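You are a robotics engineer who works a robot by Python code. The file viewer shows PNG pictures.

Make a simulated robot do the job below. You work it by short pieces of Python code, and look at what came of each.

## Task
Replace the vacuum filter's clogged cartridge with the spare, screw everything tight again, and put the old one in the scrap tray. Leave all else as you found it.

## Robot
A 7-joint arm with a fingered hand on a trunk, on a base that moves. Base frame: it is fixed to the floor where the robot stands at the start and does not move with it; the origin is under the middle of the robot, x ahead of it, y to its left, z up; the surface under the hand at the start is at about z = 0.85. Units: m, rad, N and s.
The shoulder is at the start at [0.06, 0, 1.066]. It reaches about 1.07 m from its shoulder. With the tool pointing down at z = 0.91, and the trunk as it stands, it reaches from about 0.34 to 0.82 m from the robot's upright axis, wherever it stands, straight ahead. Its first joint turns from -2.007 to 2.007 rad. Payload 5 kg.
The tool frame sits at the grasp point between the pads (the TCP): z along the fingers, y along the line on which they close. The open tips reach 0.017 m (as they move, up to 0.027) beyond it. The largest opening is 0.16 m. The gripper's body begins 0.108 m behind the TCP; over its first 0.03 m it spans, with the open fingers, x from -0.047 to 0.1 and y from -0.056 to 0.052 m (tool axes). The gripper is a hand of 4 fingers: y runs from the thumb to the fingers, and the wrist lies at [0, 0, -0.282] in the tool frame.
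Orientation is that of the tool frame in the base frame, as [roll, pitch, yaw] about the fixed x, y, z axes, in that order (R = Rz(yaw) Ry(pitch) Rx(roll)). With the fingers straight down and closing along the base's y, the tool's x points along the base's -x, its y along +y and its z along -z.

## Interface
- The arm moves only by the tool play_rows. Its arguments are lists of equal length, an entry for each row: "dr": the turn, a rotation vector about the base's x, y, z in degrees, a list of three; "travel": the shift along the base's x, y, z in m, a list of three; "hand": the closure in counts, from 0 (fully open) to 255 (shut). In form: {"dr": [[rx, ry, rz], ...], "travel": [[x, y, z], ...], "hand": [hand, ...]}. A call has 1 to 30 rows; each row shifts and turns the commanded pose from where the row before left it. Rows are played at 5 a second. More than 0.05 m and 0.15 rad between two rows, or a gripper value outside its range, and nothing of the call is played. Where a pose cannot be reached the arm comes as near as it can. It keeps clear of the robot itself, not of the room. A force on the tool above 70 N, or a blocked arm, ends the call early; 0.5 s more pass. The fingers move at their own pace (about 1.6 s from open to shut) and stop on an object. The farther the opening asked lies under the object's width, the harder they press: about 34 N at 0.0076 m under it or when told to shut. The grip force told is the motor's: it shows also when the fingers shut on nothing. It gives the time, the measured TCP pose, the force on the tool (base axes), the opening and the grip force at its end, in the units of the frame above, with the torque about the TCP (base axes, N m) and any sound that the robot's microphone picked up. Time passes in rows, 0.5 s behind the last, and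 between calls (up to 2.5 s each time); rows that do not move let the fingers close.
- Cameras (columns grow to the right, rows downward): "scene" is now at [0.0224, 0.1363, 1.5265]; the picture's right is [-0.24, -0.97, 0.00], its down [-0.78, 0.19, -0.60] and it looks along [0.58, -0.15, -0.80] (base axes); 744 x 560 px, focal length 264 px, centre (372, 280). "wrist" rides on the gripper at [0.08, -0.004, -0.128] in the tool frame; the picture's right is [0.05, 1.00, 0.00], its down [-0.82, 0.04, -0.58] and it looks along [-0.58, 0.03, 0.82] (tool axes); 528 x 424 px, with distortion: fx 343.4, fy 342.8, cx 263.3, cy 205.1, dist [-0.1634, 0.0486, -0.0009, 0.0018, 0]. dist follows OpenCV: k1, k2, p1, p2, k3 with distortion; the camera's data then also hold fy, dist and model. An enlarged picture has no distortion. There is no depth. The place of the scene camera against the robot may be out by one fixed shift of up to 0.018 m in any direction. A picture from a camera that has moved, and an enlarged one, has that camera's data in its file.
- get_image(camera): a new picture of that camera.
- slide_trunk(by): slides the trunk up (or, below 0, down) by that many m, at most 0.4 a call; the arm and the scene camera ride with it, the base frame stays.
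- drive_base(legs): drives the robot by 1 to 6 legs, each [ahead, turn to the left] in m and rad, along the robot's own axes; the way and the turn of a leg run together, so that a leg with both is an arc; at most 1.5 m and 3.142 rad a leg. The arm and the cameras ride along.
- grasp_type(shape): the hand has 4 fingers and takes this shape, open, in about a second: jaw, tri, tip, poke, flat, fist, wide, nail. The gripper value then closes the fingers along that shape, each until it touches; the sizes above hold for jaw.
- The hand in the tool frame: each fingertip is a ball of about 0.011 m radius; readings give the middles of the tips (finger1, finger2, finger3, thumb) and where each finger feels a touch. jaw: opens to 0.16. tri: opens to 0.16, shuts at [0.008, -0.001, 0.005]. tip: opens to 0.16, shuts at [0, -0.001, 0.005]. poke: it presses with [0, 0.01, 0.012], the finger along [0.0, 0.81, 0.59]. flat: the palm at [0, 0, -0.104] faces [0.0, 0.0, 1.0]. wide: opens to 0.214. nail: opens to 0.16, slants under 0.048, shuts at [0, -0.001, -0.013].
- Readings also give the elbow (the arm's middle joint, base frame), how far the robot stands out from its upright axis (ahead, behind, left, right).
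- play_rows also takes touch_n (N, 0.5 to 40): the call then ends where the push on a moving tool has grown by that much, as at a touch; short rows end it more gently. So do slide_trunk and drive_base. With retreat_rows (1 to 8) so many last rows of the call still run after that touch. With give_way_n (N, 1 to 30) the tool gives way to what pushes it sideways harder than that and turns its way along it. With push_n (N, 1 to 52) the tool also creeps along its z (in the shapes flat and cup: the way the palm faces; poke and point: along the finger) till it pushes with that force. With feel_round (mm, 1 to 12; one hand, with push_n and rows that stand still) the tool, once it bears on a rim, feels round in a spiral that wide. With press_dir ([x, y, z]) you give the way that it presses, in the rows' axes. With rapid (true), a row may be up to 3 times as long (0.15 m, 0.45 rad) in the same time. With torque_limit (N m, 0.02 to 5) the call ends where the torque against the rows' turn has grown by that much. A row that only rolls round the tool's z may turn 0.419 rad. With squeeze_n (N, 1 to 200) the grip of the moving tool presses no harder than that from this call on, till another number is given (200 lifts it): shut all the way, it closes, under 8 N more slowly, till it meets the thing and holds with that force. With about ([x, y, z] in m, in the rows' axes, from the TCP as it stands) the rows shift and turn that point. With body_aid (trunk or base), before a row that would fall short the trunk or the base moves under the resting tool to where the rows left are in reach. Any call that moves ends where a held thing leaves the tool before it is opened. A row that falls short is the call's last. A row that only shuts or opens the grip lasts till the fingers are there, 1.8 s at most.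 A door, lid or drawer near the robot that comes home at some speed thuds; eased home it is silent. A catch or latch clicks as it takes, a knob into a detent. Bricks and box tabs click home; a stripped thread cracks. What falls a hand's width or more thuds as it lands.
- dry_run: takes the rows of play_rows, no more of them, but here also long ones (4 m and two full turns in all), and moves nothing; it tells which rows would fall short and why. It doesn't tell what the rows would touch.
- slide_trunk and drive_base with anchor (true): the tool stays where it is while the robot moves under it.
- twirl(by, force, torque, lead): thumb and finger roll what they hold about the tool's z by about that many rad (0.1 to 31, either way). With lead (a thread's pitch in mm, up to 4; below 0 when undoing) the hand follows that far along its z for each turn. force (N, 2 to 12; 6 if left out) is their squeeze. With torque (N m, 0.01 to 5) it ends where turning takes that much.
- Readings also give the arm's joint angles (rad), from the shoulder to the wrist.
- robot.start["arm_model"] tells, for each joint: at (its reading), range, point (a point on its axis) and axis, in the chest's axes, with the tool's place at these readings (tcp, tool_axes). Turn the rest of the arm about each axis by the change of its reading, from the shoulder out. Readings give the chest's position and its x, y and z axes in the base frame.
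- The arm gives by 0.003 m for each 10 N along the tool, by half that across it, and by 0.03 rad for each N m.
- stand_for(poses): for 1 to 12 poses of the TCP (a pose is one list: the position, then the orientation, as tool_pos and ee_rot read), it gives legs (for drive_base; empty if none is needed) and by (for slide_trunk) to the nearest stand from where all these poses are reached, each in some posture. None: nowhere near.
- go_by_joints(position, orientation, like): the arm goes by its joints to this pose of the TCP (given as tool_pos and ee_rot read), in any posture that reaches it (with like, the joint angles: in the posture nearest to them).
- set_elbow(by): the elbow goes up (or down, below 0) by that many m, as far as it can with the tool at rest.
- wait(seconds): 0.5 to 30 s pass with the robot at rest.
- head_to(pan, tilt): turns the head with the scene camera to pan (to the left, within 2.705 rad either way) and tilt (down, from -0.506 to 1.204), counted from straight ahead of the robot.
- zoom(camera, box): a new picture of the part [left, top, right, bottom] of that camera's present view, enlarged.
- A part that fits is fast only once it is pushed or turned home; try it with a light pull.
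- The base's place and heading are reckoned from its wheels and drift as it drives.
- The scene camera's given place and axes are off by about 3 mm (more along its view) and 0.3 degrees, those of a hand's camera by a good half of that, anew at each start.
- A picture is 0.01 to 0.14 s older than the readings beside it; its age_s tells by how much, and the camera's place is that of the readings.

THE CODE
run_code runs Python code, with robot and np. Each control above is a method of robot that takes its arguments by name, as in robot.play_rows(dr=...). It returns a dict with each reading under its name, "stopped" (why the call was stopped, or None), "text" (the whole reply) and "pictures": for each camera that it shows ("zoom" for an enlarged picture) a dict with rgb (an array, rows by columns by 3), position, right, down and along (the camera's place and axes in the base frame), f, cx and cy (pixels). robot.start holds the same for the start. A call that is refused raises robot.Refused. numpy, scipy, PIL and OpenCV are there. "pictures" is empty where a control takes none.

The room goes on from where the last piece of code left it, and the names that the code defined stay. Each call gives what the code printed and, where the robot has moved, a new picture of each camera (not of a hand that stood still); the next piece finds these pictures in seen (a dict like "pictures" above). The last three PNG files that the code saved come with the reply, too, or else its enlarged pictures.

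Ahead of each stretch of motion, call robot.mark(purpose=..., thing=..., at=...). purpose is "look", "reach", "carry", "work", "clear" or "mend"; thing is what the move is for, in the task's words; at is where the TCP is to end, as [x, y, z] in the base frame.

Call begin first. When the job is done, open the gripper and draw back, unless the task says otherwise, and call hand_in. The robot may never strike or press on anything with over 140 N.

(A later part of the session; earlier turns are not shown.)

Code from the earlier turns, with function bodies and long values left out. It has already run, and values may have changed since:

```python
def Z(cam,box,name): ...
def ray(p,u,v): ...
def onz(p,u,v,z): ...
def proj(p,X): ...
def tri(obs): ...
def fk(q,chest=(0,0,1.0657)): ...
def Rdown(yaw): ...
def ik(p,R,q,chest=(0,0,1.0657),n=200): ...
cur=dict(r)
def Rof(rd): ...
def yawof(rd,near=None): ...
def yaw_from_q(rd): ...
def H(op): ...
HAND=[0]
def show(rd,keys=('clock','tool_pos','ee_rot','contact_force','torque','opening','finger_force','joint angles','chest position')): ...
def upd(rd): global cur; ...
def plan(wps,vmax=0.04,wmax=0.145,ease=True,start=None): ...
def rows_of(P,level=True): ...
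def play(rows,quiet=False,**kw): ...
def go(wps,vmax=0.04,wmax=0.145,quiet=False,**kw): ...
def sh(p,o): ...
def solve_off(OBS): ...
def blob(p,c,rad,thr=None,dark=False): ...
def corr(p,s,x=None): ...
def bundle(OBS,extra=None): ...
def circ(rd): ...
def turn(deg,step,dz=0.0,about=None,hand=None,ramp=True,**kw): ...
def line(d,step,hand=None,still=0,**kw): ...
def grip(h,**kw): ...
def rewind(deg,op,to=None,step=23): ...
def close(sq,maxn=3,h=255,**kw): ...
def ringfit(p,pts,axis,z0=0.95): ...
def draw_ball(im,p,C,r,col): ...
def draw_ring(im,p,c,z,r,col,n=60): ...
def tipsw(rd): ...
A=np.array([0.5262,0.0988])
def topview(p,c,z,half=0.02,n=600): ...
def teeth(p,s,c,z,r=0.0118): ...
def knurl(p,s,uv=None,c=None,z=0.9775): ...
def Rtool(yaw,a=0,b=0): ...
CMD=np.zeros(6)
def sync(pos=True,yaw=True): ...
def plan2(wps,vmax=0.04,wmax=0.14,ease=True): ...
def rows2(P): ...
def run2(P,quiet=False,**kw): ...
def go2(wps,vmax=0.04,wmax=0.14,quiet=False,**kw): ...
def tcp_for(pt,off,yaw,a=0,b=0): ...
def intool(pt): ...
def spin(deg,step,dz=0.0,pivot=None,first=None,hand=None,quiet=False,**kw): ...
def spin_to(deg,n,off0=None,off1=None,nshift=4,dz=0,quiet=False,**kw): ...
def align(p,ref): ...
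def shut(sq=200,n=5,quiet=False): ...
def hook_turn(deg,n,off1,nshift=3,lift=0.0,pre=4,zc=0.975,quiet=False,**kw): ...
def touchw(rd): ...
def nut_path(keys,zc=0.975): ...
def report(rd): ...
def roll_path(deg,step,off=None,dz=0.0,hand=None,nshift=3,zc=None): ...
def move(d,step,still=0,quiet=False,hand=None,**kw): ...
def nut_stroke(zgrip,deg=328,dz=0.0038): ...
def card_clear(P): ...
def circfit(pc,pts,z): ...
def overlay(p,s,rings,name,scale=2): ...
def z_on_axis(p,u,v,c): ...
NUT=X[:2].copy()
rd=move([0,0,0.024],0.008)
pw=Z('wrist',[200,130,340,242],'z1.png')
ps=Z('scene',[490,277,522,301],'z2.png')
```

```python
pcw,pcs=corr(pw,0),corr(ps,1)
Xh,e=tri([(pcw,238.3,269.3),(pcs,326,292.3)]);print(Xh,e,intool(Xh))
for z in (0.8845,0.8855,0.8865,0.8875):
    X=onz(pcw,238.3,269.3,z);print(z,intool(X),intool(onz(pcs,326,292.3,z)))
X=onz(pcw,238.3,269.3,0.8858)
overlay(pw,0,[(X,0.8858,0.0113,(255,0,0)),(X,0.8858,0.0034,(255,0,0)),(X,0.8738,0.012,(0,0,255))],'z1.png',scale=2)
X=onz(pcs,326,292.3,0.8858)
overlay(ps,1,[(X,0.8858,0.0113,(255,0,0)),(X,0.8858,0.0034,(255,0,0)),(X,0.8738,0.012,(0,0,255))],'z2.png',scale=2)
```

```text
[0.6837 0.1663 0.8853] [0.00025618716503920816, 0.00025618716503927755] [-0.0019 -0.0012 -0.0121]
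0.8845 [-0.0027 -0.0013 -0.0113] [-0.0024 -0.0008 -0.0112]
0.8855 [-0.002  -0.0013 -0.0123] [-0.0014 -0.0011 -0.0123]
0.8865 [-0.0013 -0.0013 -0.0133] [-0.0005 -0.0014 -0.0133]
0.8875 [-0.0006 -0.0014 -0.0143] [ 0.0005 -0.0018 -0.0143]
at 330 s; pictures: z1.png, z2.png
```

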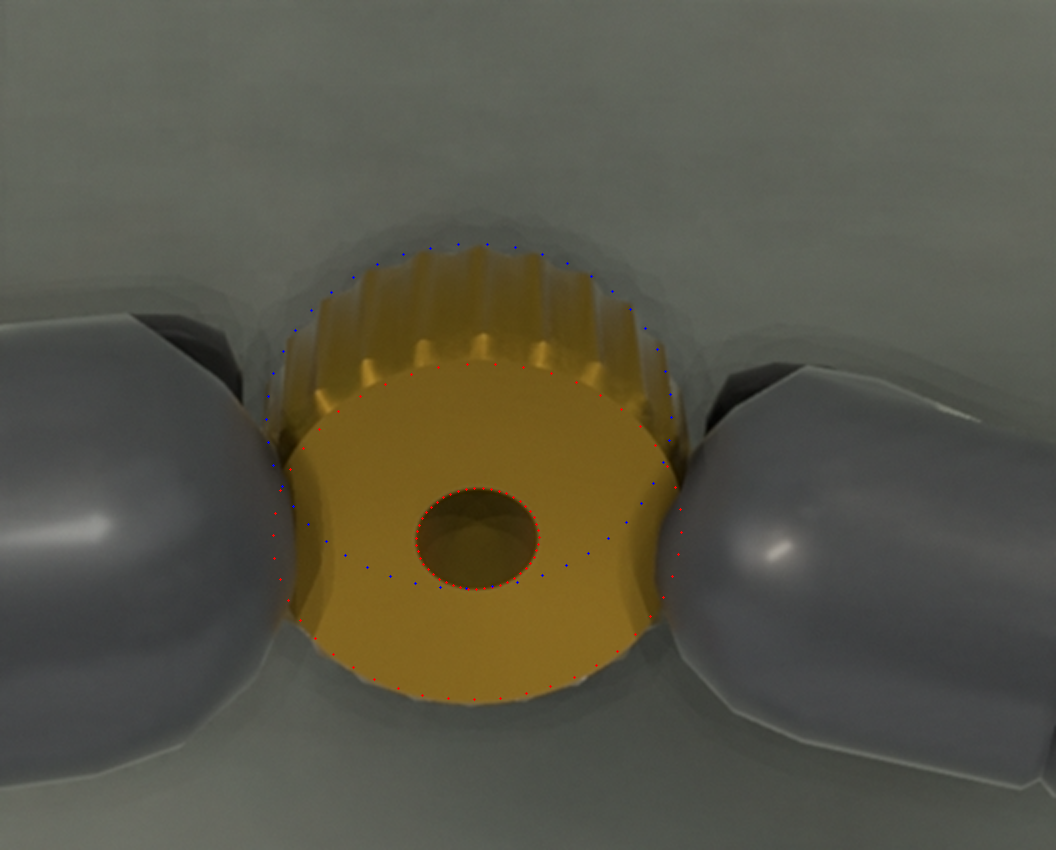

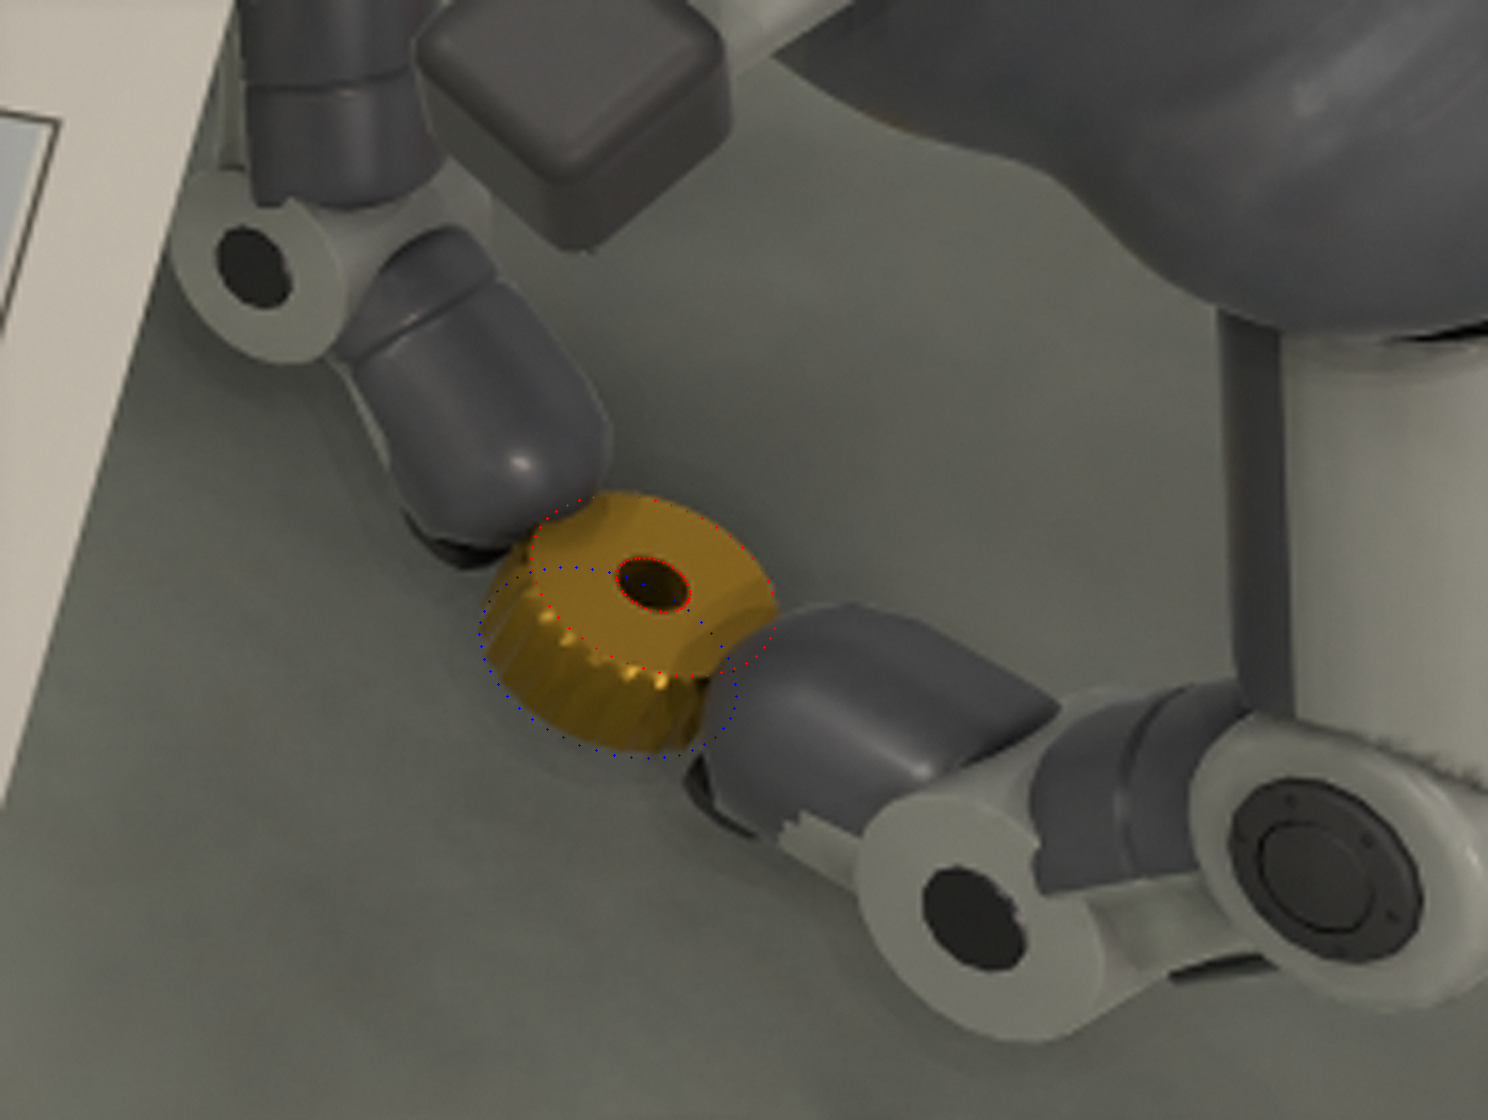

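```python
NOFF=np.array([-0.0015,-0.0013,-0.0125])
t=tcp_for(np.r_[A,0.997],NOFF,-25,-2.5);print(t)
robot.mark(purpose='carry',thing='brass nut of filter A',at=[float(t[0]),float(t[1]),0.969])
rd=go2([(0.66,0.155,0.95,-25,-2.5,0,255),(0.585,0.122,0.998,-25,-2.5,0,255),(t[0]+0.006,t[1]+0.003,0.997,-25,-2.5,0,255),(t[0],t[1],t[2],-25,-2.5,0,255)],vmax=0.025)
print(rd['fingertips'])
pw=Z('wrist',[200,130,340,242],'z1.png')
ps=Z('scene',[508,298,552,342],'z2.png')
```

```text
[0.5256 0.1011 0.9846]
stopped: None | yaw -25.0
clock: 332.2; tool_pos: [0.5234, 0.1008, 0.9814]; ee_rot: [3.097, -0.001, 2.705]; contact_force: [-0.2, -0.1, -0.6]; torque: [-0.01, 0.0, 0.0]; opening: 0.0194; finger_force: 4.6; joint angles: [-0.112, 0.192, 0.091, 1.937, -0.295, 1.159, -1.262]; chest position: [0.0003, 0.0, 1.066]
   touch: [-, [0.0002, 0.01, -0.0117], -, [-0.0004, -0.0138, -0.0132]] / joints allow a turn about the tool's z of: [4.363, -1.745]
   cmd [0.5256 0.1011 0.9846] [-25.   -2.5   0. ] err [-0.0022 -0.0003 -0.0032]
[[0.0303, 0.1003, 0.0017], [-0.0004, 0.0182, -0.0122], [-0.0303, 0.0998, 0.002], [0.0005, -0.0253, -0.0132]]
at 332 s; pictures: scene, wrist, z1.png, z2.png
```

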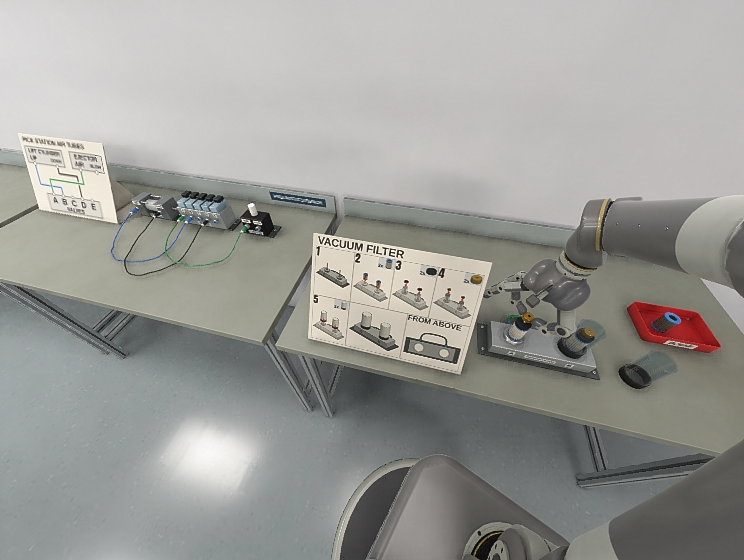

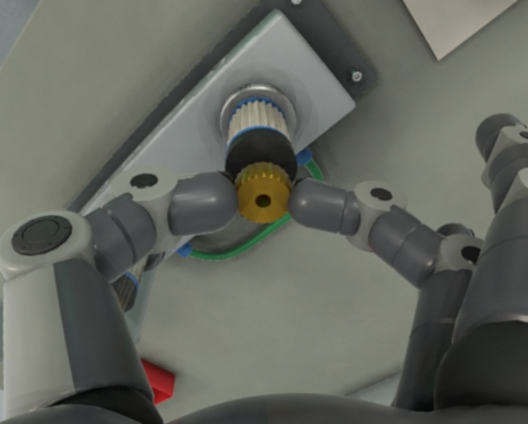

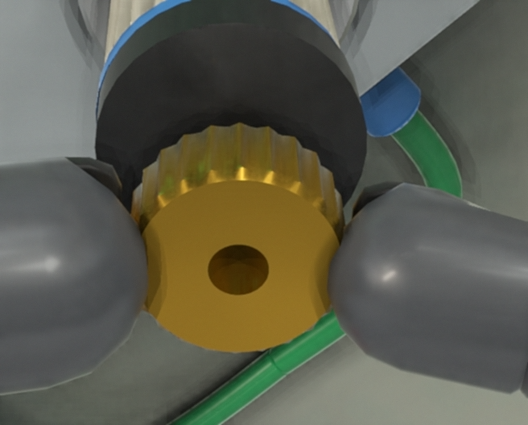

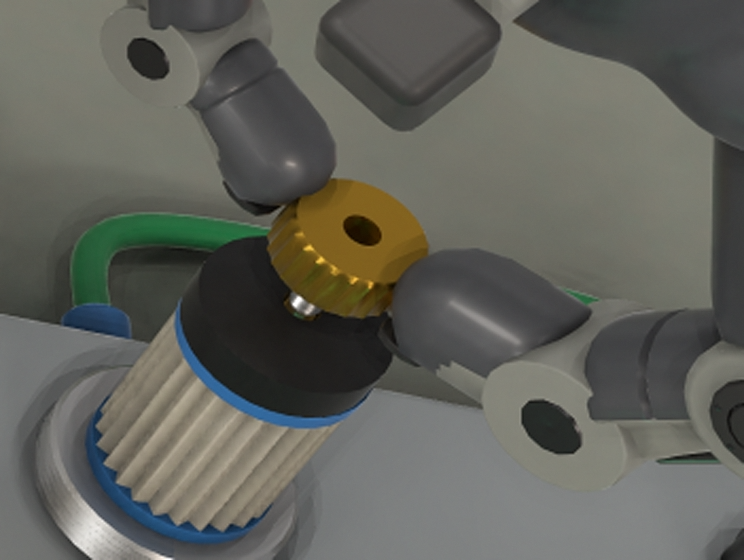

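```python
zt=cur['tool_pos'][2]+0.0125
rings=[(A,0.963,0.0175,(0,255,0)),(A,0.9555,0.0175,(0,255,255)),(A,0.9665,0.003,(255,0,255)),(A,zt,0.0034,(255,0,0)),(A,zt,0.0113,(255,0,0))]
overlay(ps,1,rings,'z2.png',scale=1.6)
pw2=Z('wrist',[195,105,335,235],'z1.png')
overlay(pw2,0,rings,'z1.png',scale=2)
print(onz(corr(pw,0),238.3,269.5,zt)[:2]-A,onz(corr(ps,1),362,230,zt)[:2]-A)
print((np.array(cur['tool_pos'])+Rof(cur)@NOFF)[:2]-A)
```

```text
[-0.0028  0.001 ] [-0.0019  0.0005]
[-0.0022 -0.0003]
at 332 s; pictures: z2.png, z1.png
```

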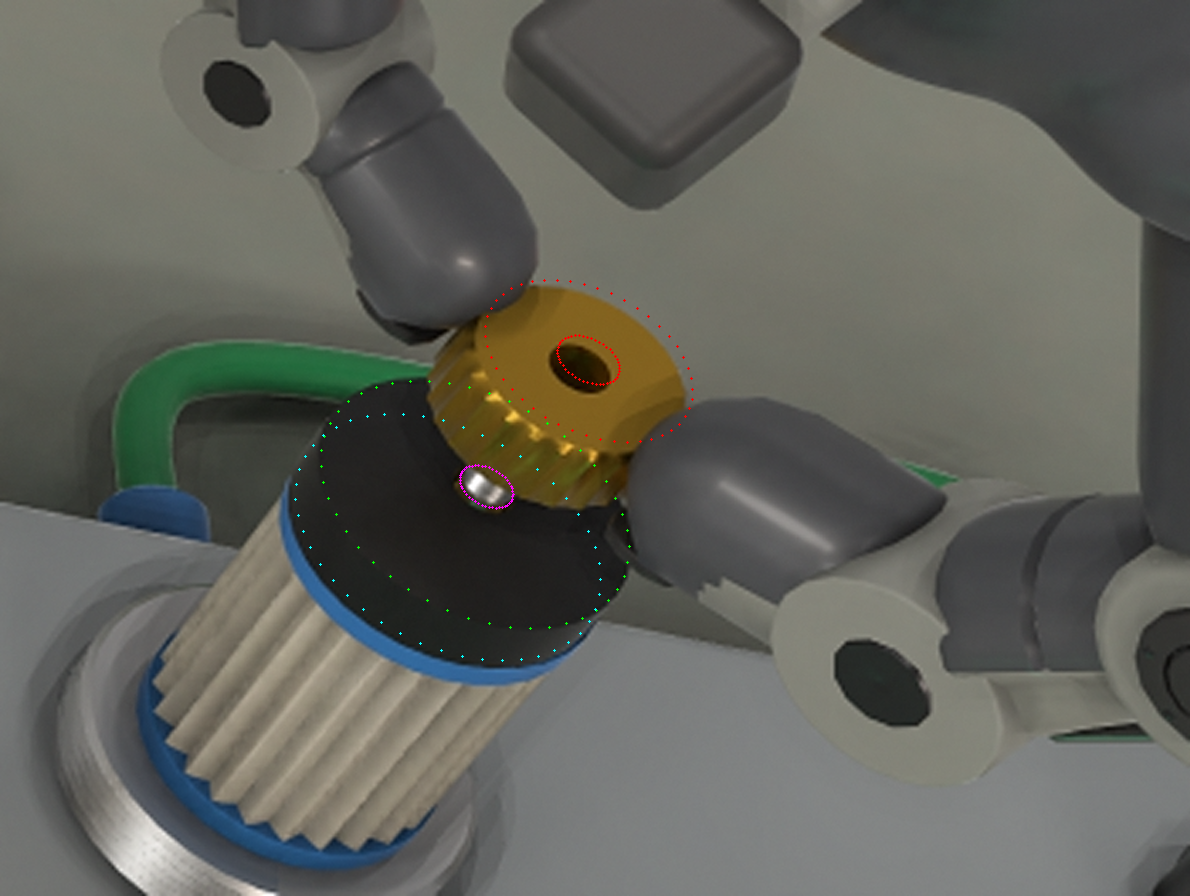

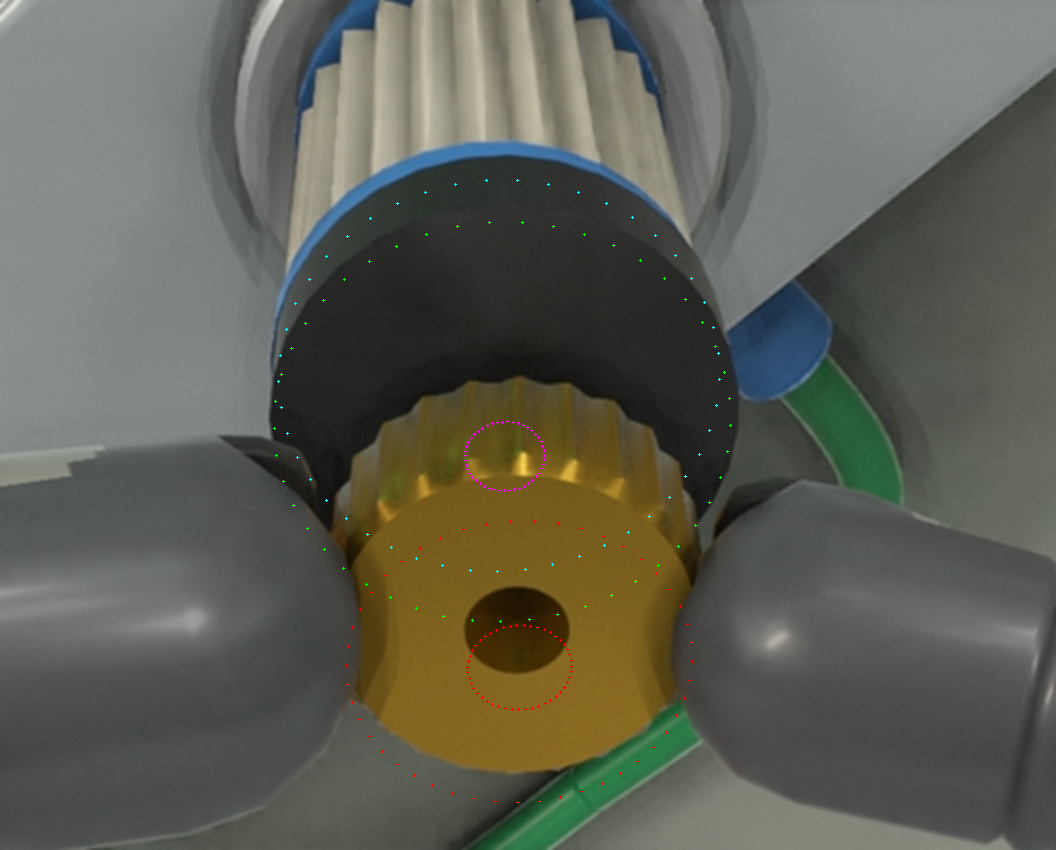

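```python
rd=move([0.001,-0.0002,-0.003],0.0015,quiet=True);show(rd)
ex=np.array([0.5249,0.1005])-np.array(rd['tool_pos'][:2]);print(ex)
ex=np.clip(ex,-0.001,0.001)*0.6
rd=move([ex[0],ex[1],-0.014],0.002,touch_n=1.5)
print(rd['fingertips'])
pw=Z('wrist',[200,130,340,242],'z1.png')
ps=Z('scene',[497,305,541,349],'z2.png')
```

```text
stopped: None | yaw -25.0
clock: 333.1; tool_pos: [0.5238, 0.1017, 0.9796]; ee_rot: [3.099, -0.003, 2.705]; contact_force: [-0.4, 0.3, 0.1]; torque: [0.0, -0.02, 0.01]; opening: 0.0194; finger_force: 4.8; joint angles: [-0.113, 0.199, 0.091, 1.937, -0.293, 1.154, -1.257]; chest position: [0.0001, 0.0001, 1.066]
   touch: [-, [-0.0008, 0.0106, -0.0116], -, [0.0001, -0.0137, -0.0128]] / joints allow a turn about the tool's z of: [4.363, -1.745]
[ 0.0011 -0.0012]
stopped: stopped in row 6: the force on the tool changed by as much as was asked; the commanded pose now lies on the row's line, as far along as the tool got | yaw -25.0
clock: 334.9; tool_pos: [0.5258, 0.1008, 0.9714]; ee_rot: [3.099, -0.003, 2.705]; contact_force: [1.5, 1.9, -1.8]; torque: [-0.02, 0.03, 0.0]; opening: 0.0188; finger_force: 5.5; joint angles: [-0.11, 0.213, 0.091, 1.944, -0.286, 1.129, -1.255]; chest position: [0.0004, 0.0002, 1.0659]
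   touch: [-, [-0.0011, 0.0099, -0.0119], -, [0.0008, -0.0126, -0.0119]] / joints allow a turn about the tool's z of: [4.363, -1.745] / stopped in row 6: the force on the tool changed by as much as was asked; the commanded pose now lies on the row's line, as far along as the tool got
   cmd [0.5271 0.1005 0.9715] [-25.   -2.5   0. ] err [-0.0013  0.0003 -0.0001]
[[0.0303, 0.1003, 0.0017], [-0.0001, 0.0183, -0.0105], [-0.0303, 0.0998, 0.002], [0.0002, -0.0243, -0.0136]]
at 335 s; pictures: scene, wrist, z1.png, z2.png
```

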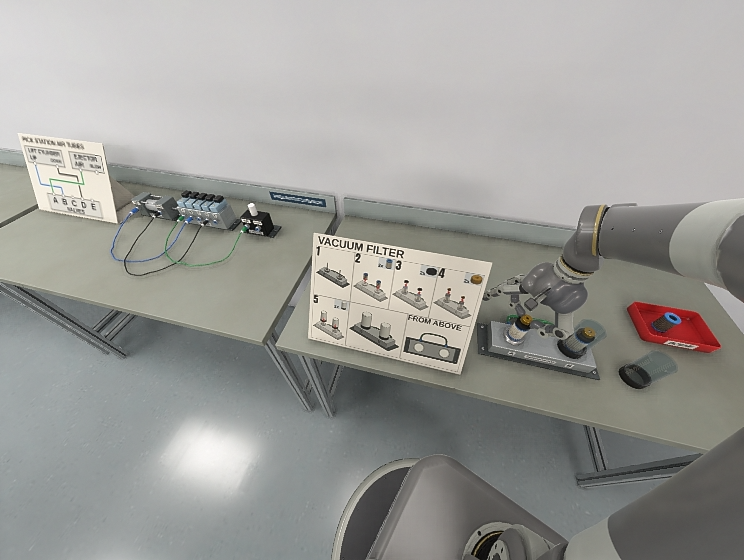

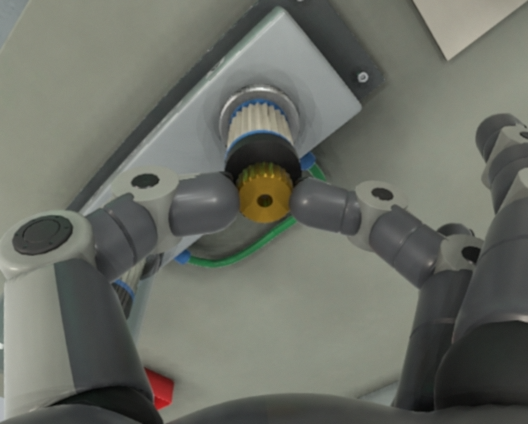

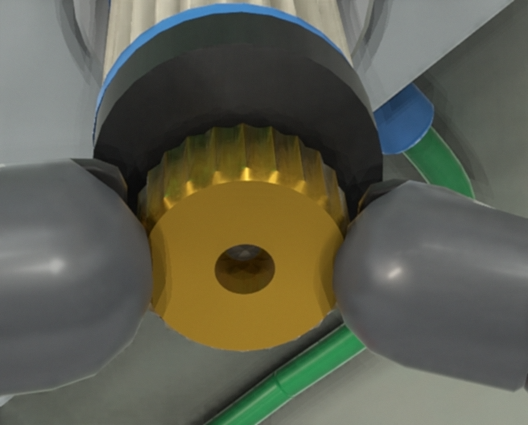

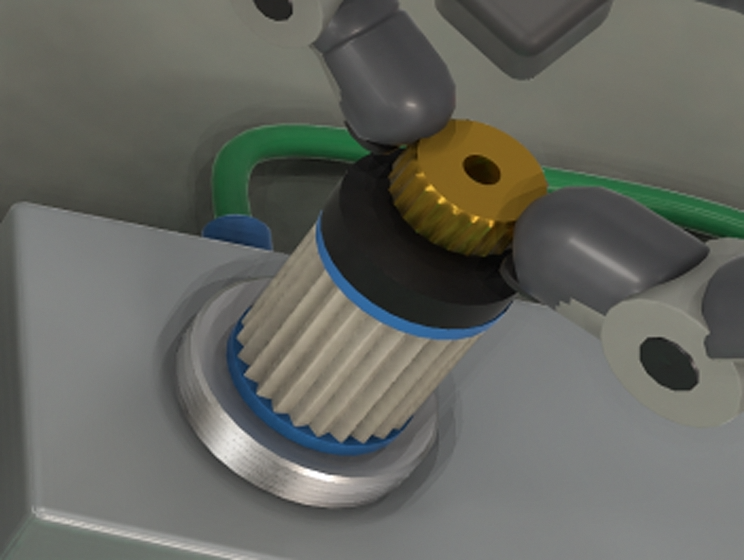

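```python
robot.mark(purpose='work',thing='brass nut of filter A',at=[float(A[0]),float(A[1]),0.970])
o0=Rtool(*CMD[3:]).T@(np.r_[A,0.9825]-CMD[:3]);print(o0,intool(np.r_[A,0.9825]))
P=nut_path([(1,-5,-2.5,0,o0[0],o0[1],CMD[2]-0.0007),(6,-83,-2.5,0,-0.0013,-0.0016,CMD[2]-0.0015),(1,-90,-2.5,0,-0.0013,-0.0016,CMD[2]-0.0015)],zc=0.9825)
ps0=ps
rd=run2(P,torque_limit=0.15,squeeze_n=7);report(rd)
pw=Z('wrist',[200,130,340,242],'z1.png')
ps=Z('scene',[497,305,541,349],'z2.png')
```

```text
[ 0.0001 -0.0014 -0.0111] [-0.0012 -0.0012 -0.0112]
stopped: None | yaw -115.2
clock: 337.0; tool_pos: [0.5279, 0.0981, 0.9708]; ee_rot: [3.099, -0.002, 1.131]; contact_force: [-1.0, -3.8, -2.4]; torque: [0.05, 0.02, 0.0]; opening: 0.0184; finger_force: 6.6; joint angles: [-0.302, 0.208, -0.089, 1.95, -0.311, 1.112, 0.361]; chest position: [0.0001, -0.0002, 1.0659]
   touch: [-, [-0.001, 0.0105, -0.0111], -, [0.0006, -0.0138, -0.0107]] / joints allow a turn about the tool's z of: [2.793, -3.491]
   cmd [0.5286 0.0991 0.97  ] [-115.    -2.5    0. ] err [-0.0007 -0.001   0.0008]
   tau about rod -0.007 F tool [-3.8689  0.6105  2.4205] rod in tool [-0.0001 -0.0017 -0.0043] [[0.0301, 0.0951, 0.0047], [0.0, 0.0179, -0.0119], [-0.0304, 0.0947, 0.0041], [0.0002, -0.0243, -0.0136]]
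   tip z [0.9702 0.9835 0.9707 0.9834] touch z [None, 0.9823, None, 0.9809]
at 337 s; pictures: scene, wrist, z1.png, z2.png
```

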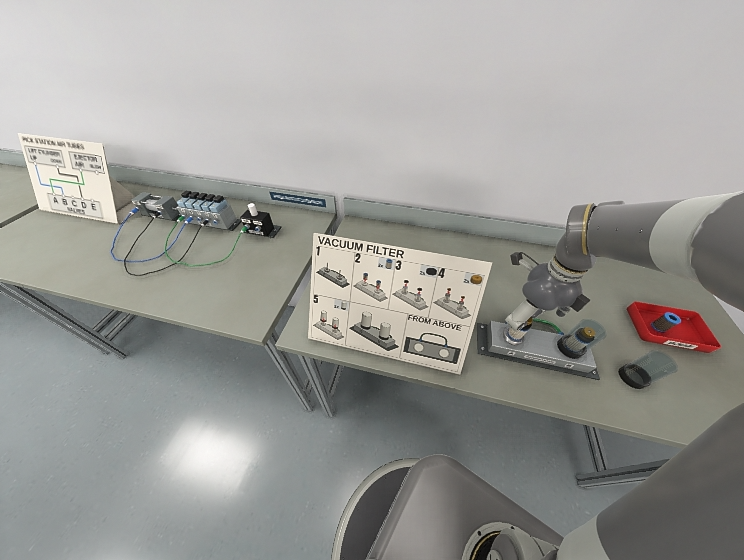

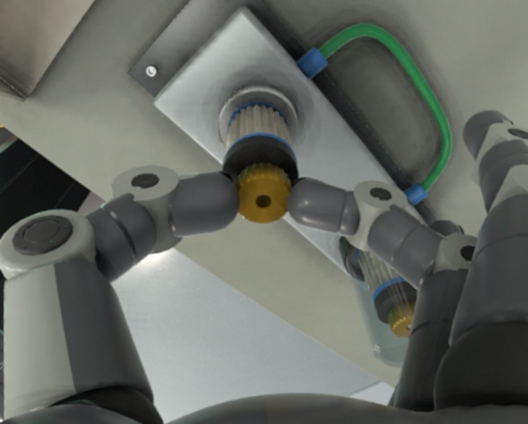

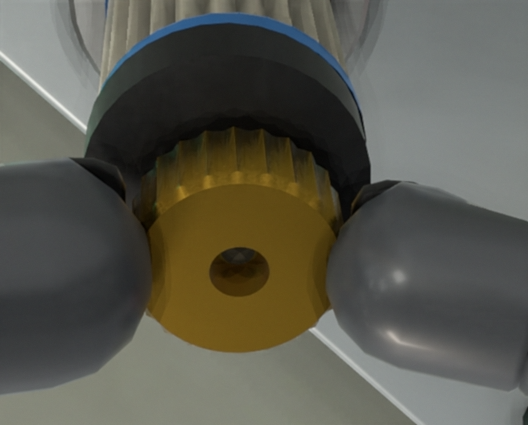

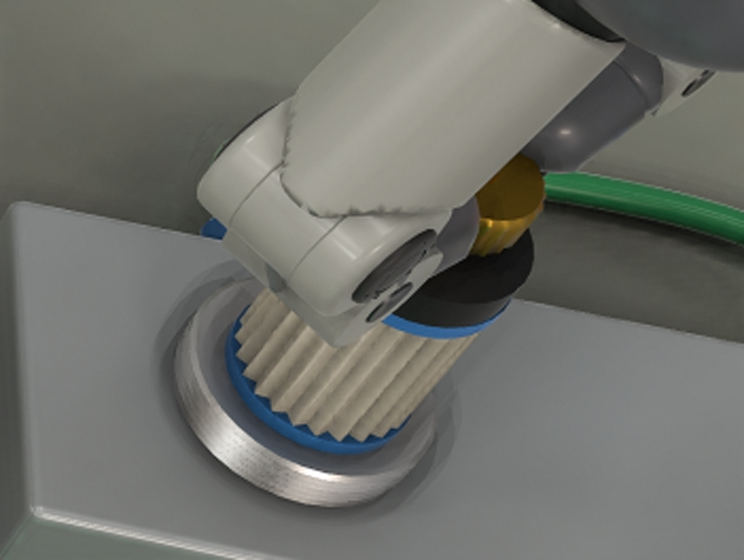

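```python
rd=grip(H(0.044),quiet=True)
rd=go2([(A[0],A[1],0.997,-105,0,0,H(0.06))],vmax=0.012,quiet=True)
rd=robot.grasp_type(shape='jaw');upd(rd);HAND[0]=0;show(rd)
P=roll_path(70-np.degrees(CMD[3]),22,off=[0,-0.001],hand=H(0.036))
P[:,2]=np.interp(np.arange(len(P)),[0,len(P)*0.55,len(P)-1],[0.997,0.997,0.9848])
rd=run2(P);report(rd)
pw=Z('wrist',[200,130,340,242],'z1.png')
ps=Z('scene',[497,305,541,349],'z2.png')
```

```text
stopped: None | yaw -105.1
clock: 340.7; tool_pos: [0.5256, 0.0997, 0.9963]; ee_rot: [-3.138, 0.002, 1.308]; contact_force: [-0.9, -0.6, 0.3]; torque: [0.0, -0.01, -0.03]; opening: 0.1597; finger_force: 0.1; joint angles: [-0.272, 0.197, -0.066, 1.89, -0.33, 1.243, 0.119]; chest position: [0.0002, 0.0001, 1.066]
Traceback (most recent call last):
  File "code132", line 6, in <module>
    rd=run2(P);report(rd)
  File "code52", line 26, in run2
    rd=play(rows2(P),quiet=quiet,**kw)
  File "code10", line 48, in play
    rd=upd(robot.play_rows(**{k:v[i:i+30] for k,v in rows.items()},**kw))
           ~~~~~~~~~~~~~~~^^^^^^^^^^^^^^^^^^^^^^^^^^^^^^^^^^^^^^^^^^^^^^
Refused: row 7 steps farther than a row can; nothing moved
at 341 s; pictures: scene, wrist
```

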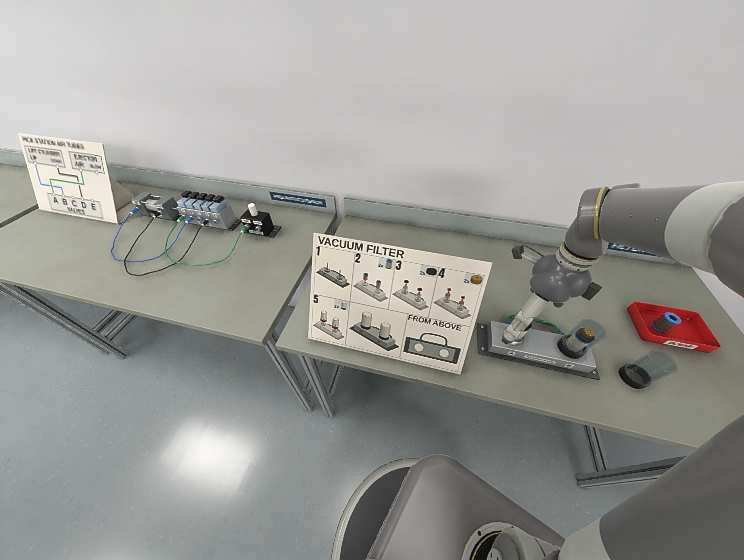

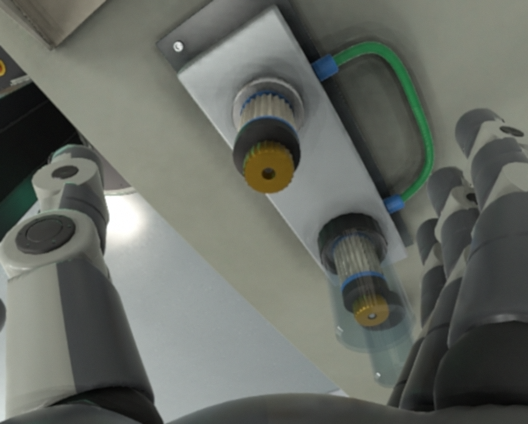

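```python
P=roll_path(70-np.degrees(CMD[3]),20,off=[0,-0.001],hand=H(0.036),nshift=8)
P[:,2]=np.linspace(0.997,0.9848,len(P))
rd=run2(P);report(rd)
pw=Z('wrist',[200,130,340,242],'z1.png')
ps=Z('scene',[497,305,541,349],'z2.png')
```

```text
stopped: None | yaw 70.3
clock: 343.2; tool_pos: [0.5233, 0.0991, 0.985]; ee_rot: [3.14, 0.001, -1.914]; contact_force: [0.0, -0.5, 0.1]; torque: [0.0, -0.02, -0.03]; opening: 0.0404; finger_force: 6.6; joint angles: [0.04, 0.211, 0.278, 1.913, -0.396, 1.208, -2.864]; chest position: [0.0001, 0.0001, 1.066]
   joints allow a turn about the tool's z of: [6.109, -0.175]
   cmd [0.5253 0.0991 0.9848] [70.  0.  0.] err [-0.002  -0.      0.0002]
   tau about rod -0.029 F tool [ 0.4707 -0.1681 -0.1007] rod in tool [-0.0007 -0.0028  0.01  ] [[0.0301, 0.0271, 0.0055], [-0.0002, 0.0275, 0.006], [-0.0293, 0.0269, 0.0062], [0.0001, -0.0355, 0.0038]]
   tip z [0.9795 0.979  0.9789 0.9811] touch z []
at 343 s; pictures: scene, wrist, z1.png, z2.png
```

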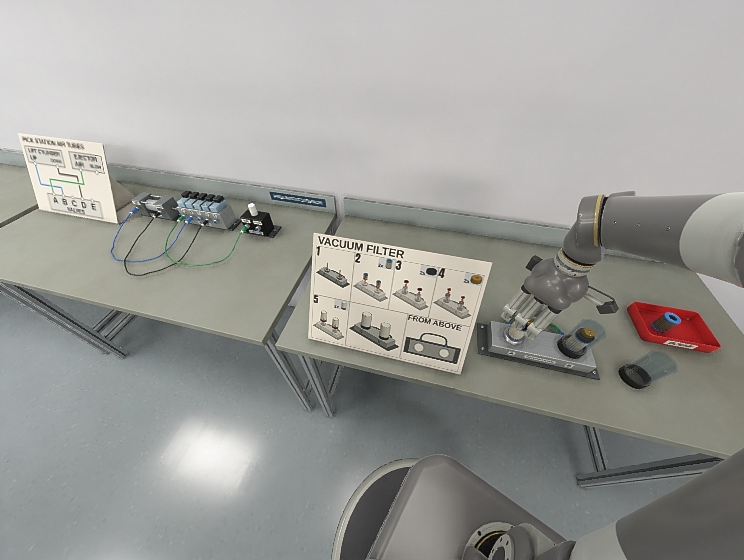

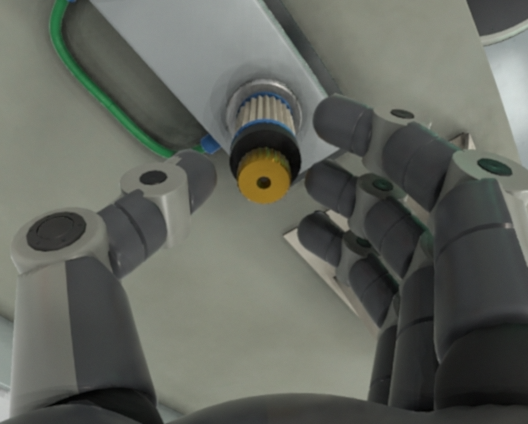

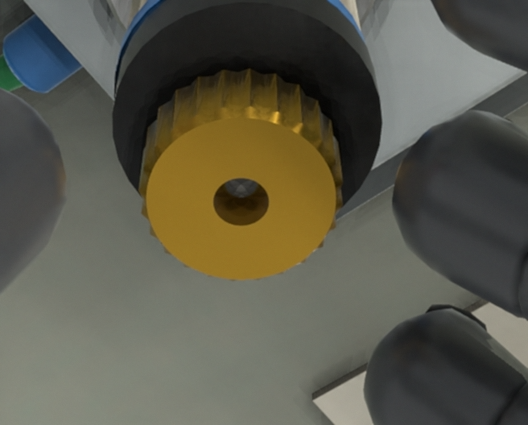

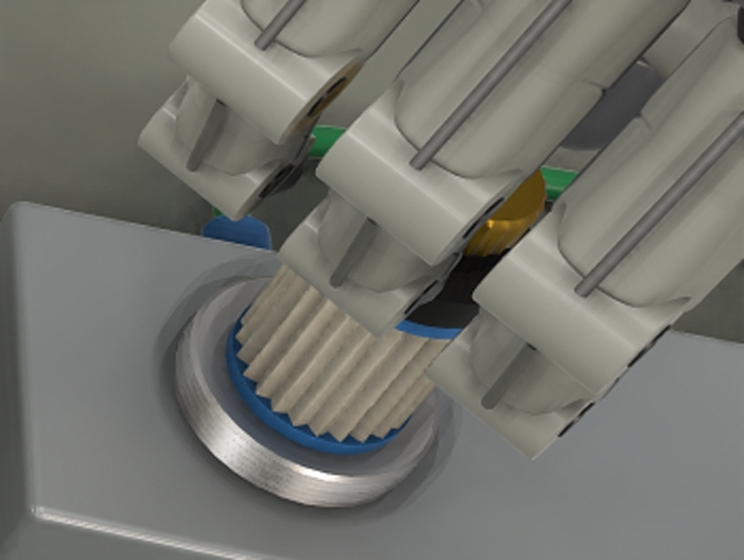

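```python
rd=move([0.0005,0,-0.0015],0.002,hand=H(0.034),quiet=True)
rd=shut(18,n=3);report(rd)
pw0=Z('wrist',[200,130,340,242],'z0.png')
P=roll_path(-326,21,off=[0,0.0025],dz=-0.001,hand=255)
rd=run2(P,torque_limit=0.15);report(rd)
pw=Z('wrist',[200,130,340,242],'z1.png')
ps=Z('scene',[497,305,541,349],'z2.png')
```

```text
stopped: None | yaw 70.0
clock: 345.6; tool_pos: [0.5236, 0.0992, 0.9832]; ee_rot: [3.139, 0.001, -1.919]; contact_force: [0.8, -0.1, -0.4]; torque: [0.03, 0.02, -0.02]; opening: 0.0149; finger_force: 18.0; joint angles: [0.038, 0.213, 0.278, 1.913, -0.396, 1.203, -2.855]; chest position: [0.0003, 0.0, 1.0659]
   mean force: [0.03, 0.29, 0.14] / touch: [-, [0.0003, 0.01, 0.0053], -, [0.0004, -0.013, 0.0032]] / joints allow a turn about the tool's z of: [6.109, -0.175]
[[0.0311, 0.0076, 0.0045], [0.0003, 0.0186, 0.0059], [-0.0299, 0.0065, 0.0044], [0.0, -0.0235, 0.0034]]
   tau about rod -0.02 F tool [-0.1786 -0.7871  0.3981] rod in tool [-0.0005 -0.0026  0.0082] [[0.0311, 0.0076, 0.0045], [0.0003, 0.0186, 0.0059], [-0.0299, 0.0065, 0.0044], [0.0, -0.0235, 0.0034]]
   tip z [0.9787 0.9773 0.9788 0.9797] touch z [None, 0.9779, None, 0.98]
stopped: None | yaw -256.4
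clock: 349.6; tool_pos: [0.5269, 0.0984, 0.9841]; ee_rot: [3.139, -0.001, -1.334]; contact_force: [0.7, -1.7, 3.2]; torque: [-0.02, 0.08, 0.01]; opening: 0.0071; finger_force: 17.9; joint angles: [-0.569, 0.232, -0.408, 1.902, -0.227, 1.211, 2.686]; chest position: [0.0002, 0.0001, 1.0655]
   touch: [-, [-0.0007, 0.0137, 0.0076], -, [-0.0004, -0.01, 0.0038]] / joints allow a turn about the tool's z of: [0.349, -5.934]
   cmd [0.5286 0.0994 0.9823] [-256.    0.    0.] err [-0.0017 -0.001   0.0018]
   tau about rod 0.009 F tool [ 1.82   -0.2734 -3.1989] rod in tool [-0.0006  0.0006  0.0091] [[0.0295, -0.0016, 0.0026], [0.0008, 0.0209, 0.0083], [-0.0305, -0.0024, 0.0024], [0.0001, -0.0195, 0.004]]
   tip z [0.9815 0.9759 0.9817 0.98  ] touch z [None, 0.9765, None, 0.9803]
at 350 s; pictures: scene, wrist, z0.png, z1.png, z2.png
```

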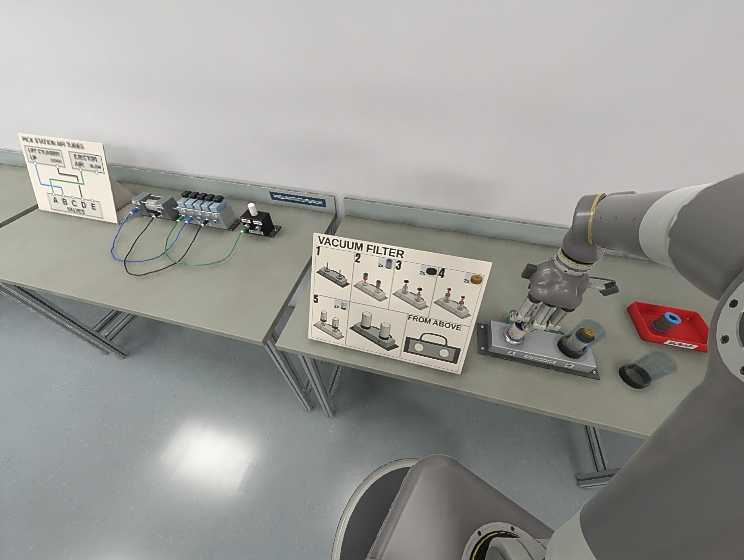

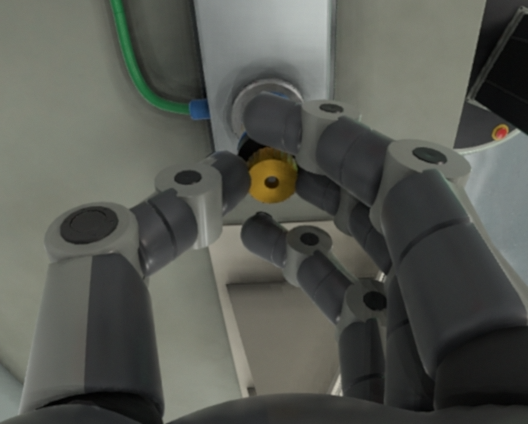

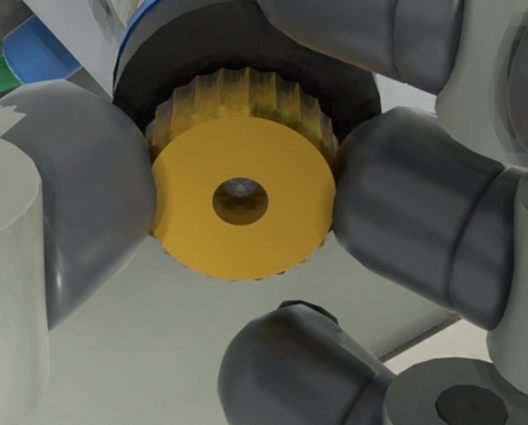

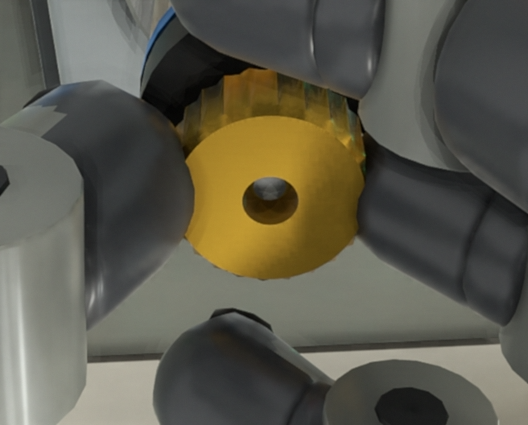

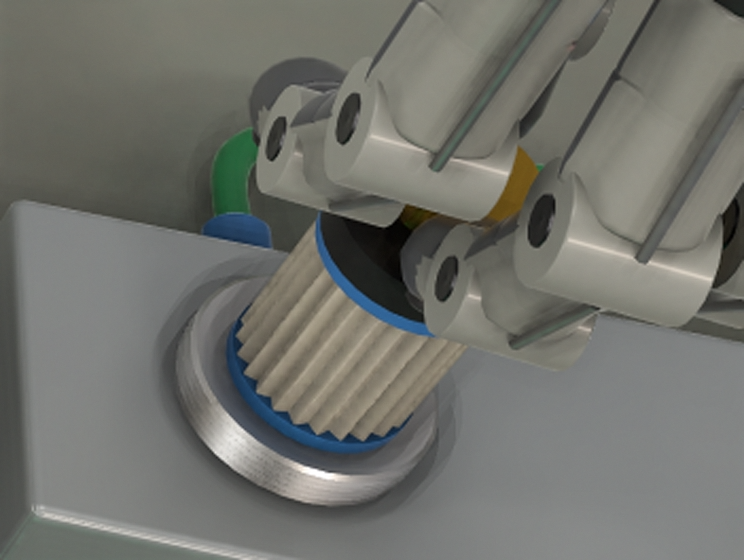

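```python
def stroke(z0,dz=-0.0008,tl=0.13,deg=-326,y0=70):
    grip(H(0.036),quiet=True)
    P=roll_path(y0-np.degrees(CMD[3]),22.5,off=[0,-0.0005],dz=z0-CMD[2],hand=H(0.036))
    rd=run2(P,quiet=True)
    if rd['stopped']: show(rd);return rd
    rd=shut(18,n=3,quiet=True);report(rd)
    rd=run2(roll_path(deg,21,off=[0,0.0025],dz=dz,hand=255),torque_limit=tl);report(rd)
    return rd
for k,z0 in enumerate((0.9825,0.9818)):
    rd=stroke(z0)
    pw=Z('wrist',[200,130,340,242],f'z{k}.png')
    if rd['stopped']:break
ps=Z('scene',[497,305,541,349],'z2.png')
```

```text
tau about rod 0.02 F tool [-0.0994 -6.0383  0.616 ] rod in tool [-0.0017  0.0001  0.0069] [[0.0301, 0.0018, 0.0031], [-0.0001, 0.0216, 0.006], [-0.0295, 0.0001, 0.0028], [-0.0001, -0.0213, 0.003]]
   tip z [0.9787 0.9758 0.9792 0.979 ] touch z [None, 0.9758, None, 0.9784]
stopped: None | yaw -256.7
clock: 361.2; tool_pos: [0.5271, 0.098, 0.9825]; ee_rot: [-3.141, 0.001, -1.338]; contact_force: [4.0, 0.5, -1.0]; torque: [0.05, 0.01, 0.02]; opening: 0.0092; finger_force: 18.4; joint angles: [-0.513, 0.225, -0.346, 1.906, -0.241, 1.203, 2.705]; chest position: [-0.0004, -0.0009, 1.0645]
   touch: [-, [0.0001, 0.0144, 0.0058], -, [0.0004, -0.01, 0.0032]] / joints allow a turn about the tool's z of: [0.349, -5.934]
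   cmd [0.5286 0.0994 0.9817] [-256.    0.    0.] err [-0.0015 -0.0014  0.0008]
   tau about rod 0.024 F tool [ 0.4373 -4.0069  1.0019] rod in tool [-0.001   0.0007  0.0075] [[0.0298, -0.0018, 0.002], [0.0002, 0.022, 0.0068], [-0.0302, -0.0031, 0.0021], [-0.0003, -0.0196, 0.0032]]
   tip z [0.9805 0.9757 0.9804 0.9793] touch z [None, 0.9767, None, 0.9793]
   tau about rod -0.016 F tool [ 0.0284 -4.904  -0.0079] rod in tool [-0.0027 -0.0011  0.0078] [[0.0298, 0.0065, 0.0054], [0.0004, 0.021, 0.0063], [-0.0299, 0.0077, 0.0053], [0.0, -0.0218, 0.0031]]
   tip z [0.9773 0.9765 0.9776 0.9797] touch z [None, 0.9768, None, 0.9798]
stopped: None | yaw -256.6
clock: 371.8; tool_pos: [0.5287, 0.0971, 0.9831]; ee_rot: [3.139, -0.002, -1.337]; contact_force: [3.7, -0.8, 0.3]; torque: [0.02, 0.0, -0.02]; opening: 0.0069; finger_force: 18.4; joint angles: [-0.527, 0.23, -0.361, 1.899, -0.239, 1.208, 2.7]; chest position: [0.0014, 0.001, 1.066]
   touch: [-, [0.0, 0.0146, 0.0072], -, [0.0001, -0.0084, 0.0042]] / joints allow a turn about the tool's z of: [0.349, -5.934]
   cmd [0.5286 0.0994 0.981 ] [-256.    0.    0.] err [ 0.0001 -0.0023  0.0021]
   tau about rod -0.016 F tool [ 1.636  -3.4132 -0.3056] rod in tool [-0.0022  0.002   0.0081] [[0.0298, -0.0037, 0.0016], [-0.0001, 0.0236, 0.0066], [-0.0304, -0.0009, 0.0015], [0.0004, -0.018, 0.0042]]
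   tip z [0.9816 0.9766 0.9815 0.9789] touch z [None, 0.9759, None, 0.9789]
at 372 s; pictures: scene, wrist, z0.png, z1.png, z2.png
```

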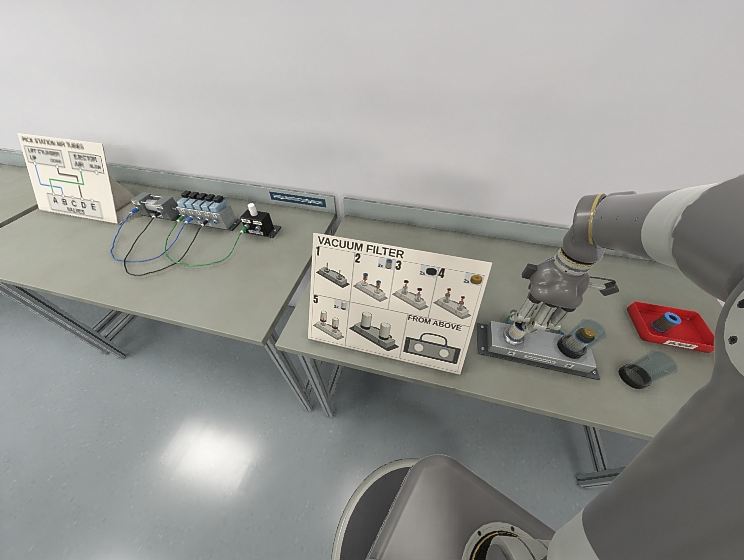

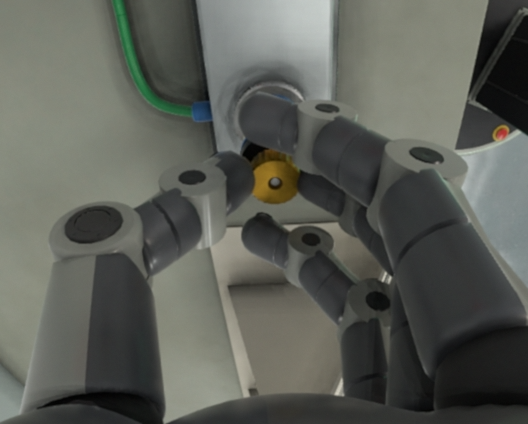

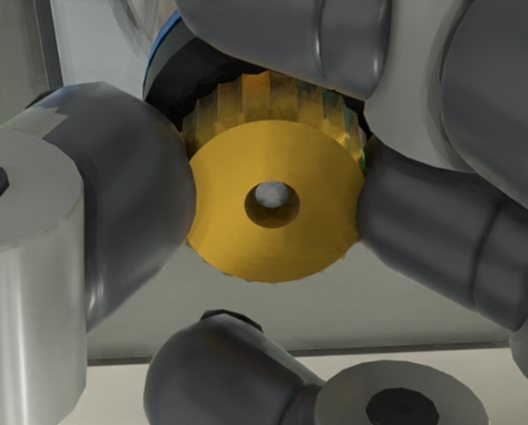

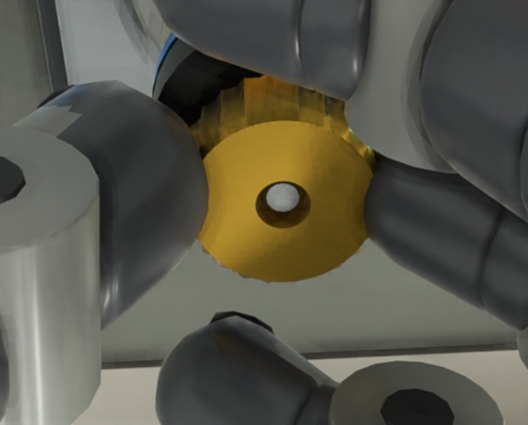

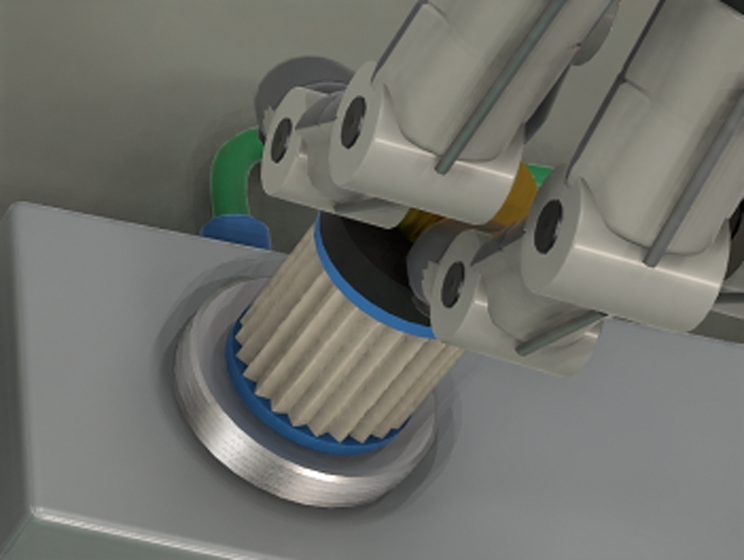

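```python
rd=stroke(0.981,dz=-0.0006,tl=0.12)
pw=Z('wrist',[200,130,340,242],'z1.png')
ps=Z('scene',[497,305,541,349],'z2.png')
```

```text
tau about rod 0.002 F tool [ 0.9974 -1.6413  0.2033] rod in tool [ 0.     -0.0019  0.0074] [[0.0303, 0.0074, 0.0044], [0.0008, 0.02, 0.007], [-0.0303, 0.0074, 0.0052], [-0.0004, -0.0237, 0.0043]]
   tip z [0.978  0.9753 0.9772 0.9782] touch z [None, 0.9756, None, 0.9783]
stopped: None | yaw -256.3
clock: 382.5; tool_pos: [0.5283, 0.0987, 0.9823]; ee_rot: [3.139, 0.004, -1.331]; contact_force: [0.8, 3.6, -0.3]; torque: [0.01, 0.04, 0.05]; opening: 0.0088; finger_force: 17.7; joint angles: [-0.536, 0.23, -0.374, 1.901, -0.232, 1.211, 2.688]; chest position: [0.0011, 0.0013, 1.0658]
   touch: [-, [-0.0001, 0.0144, 0.0083], -, [0.0001, -0.0094, 0.0039]] / joints allow a turn about the tool's z of: [0.349, -5.934]
   cmd [0.5286 0.0994 0.9804] [-256.    0.    0.] err [-0.0003 -0.0007  0.0019]
   tau about rod 0.058 F tool [-3.3058 -1.6329  0.309 ] rod in tool [-0.0006  0.002   0.0073] [[0.0302, -0.001, 0.0032], [-0.0006, 0.0221, 0.0084], [-0.0302, 0.0002, 0.0029], [0.0001, -0.0188, 0.0028]]
   tip z [0.979  0.974  0.9795 0.9795] touch z [None, 0.974, None, 0.9784]
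at 383 s; pictures: scene, wrist, z1.png, z2.png
```

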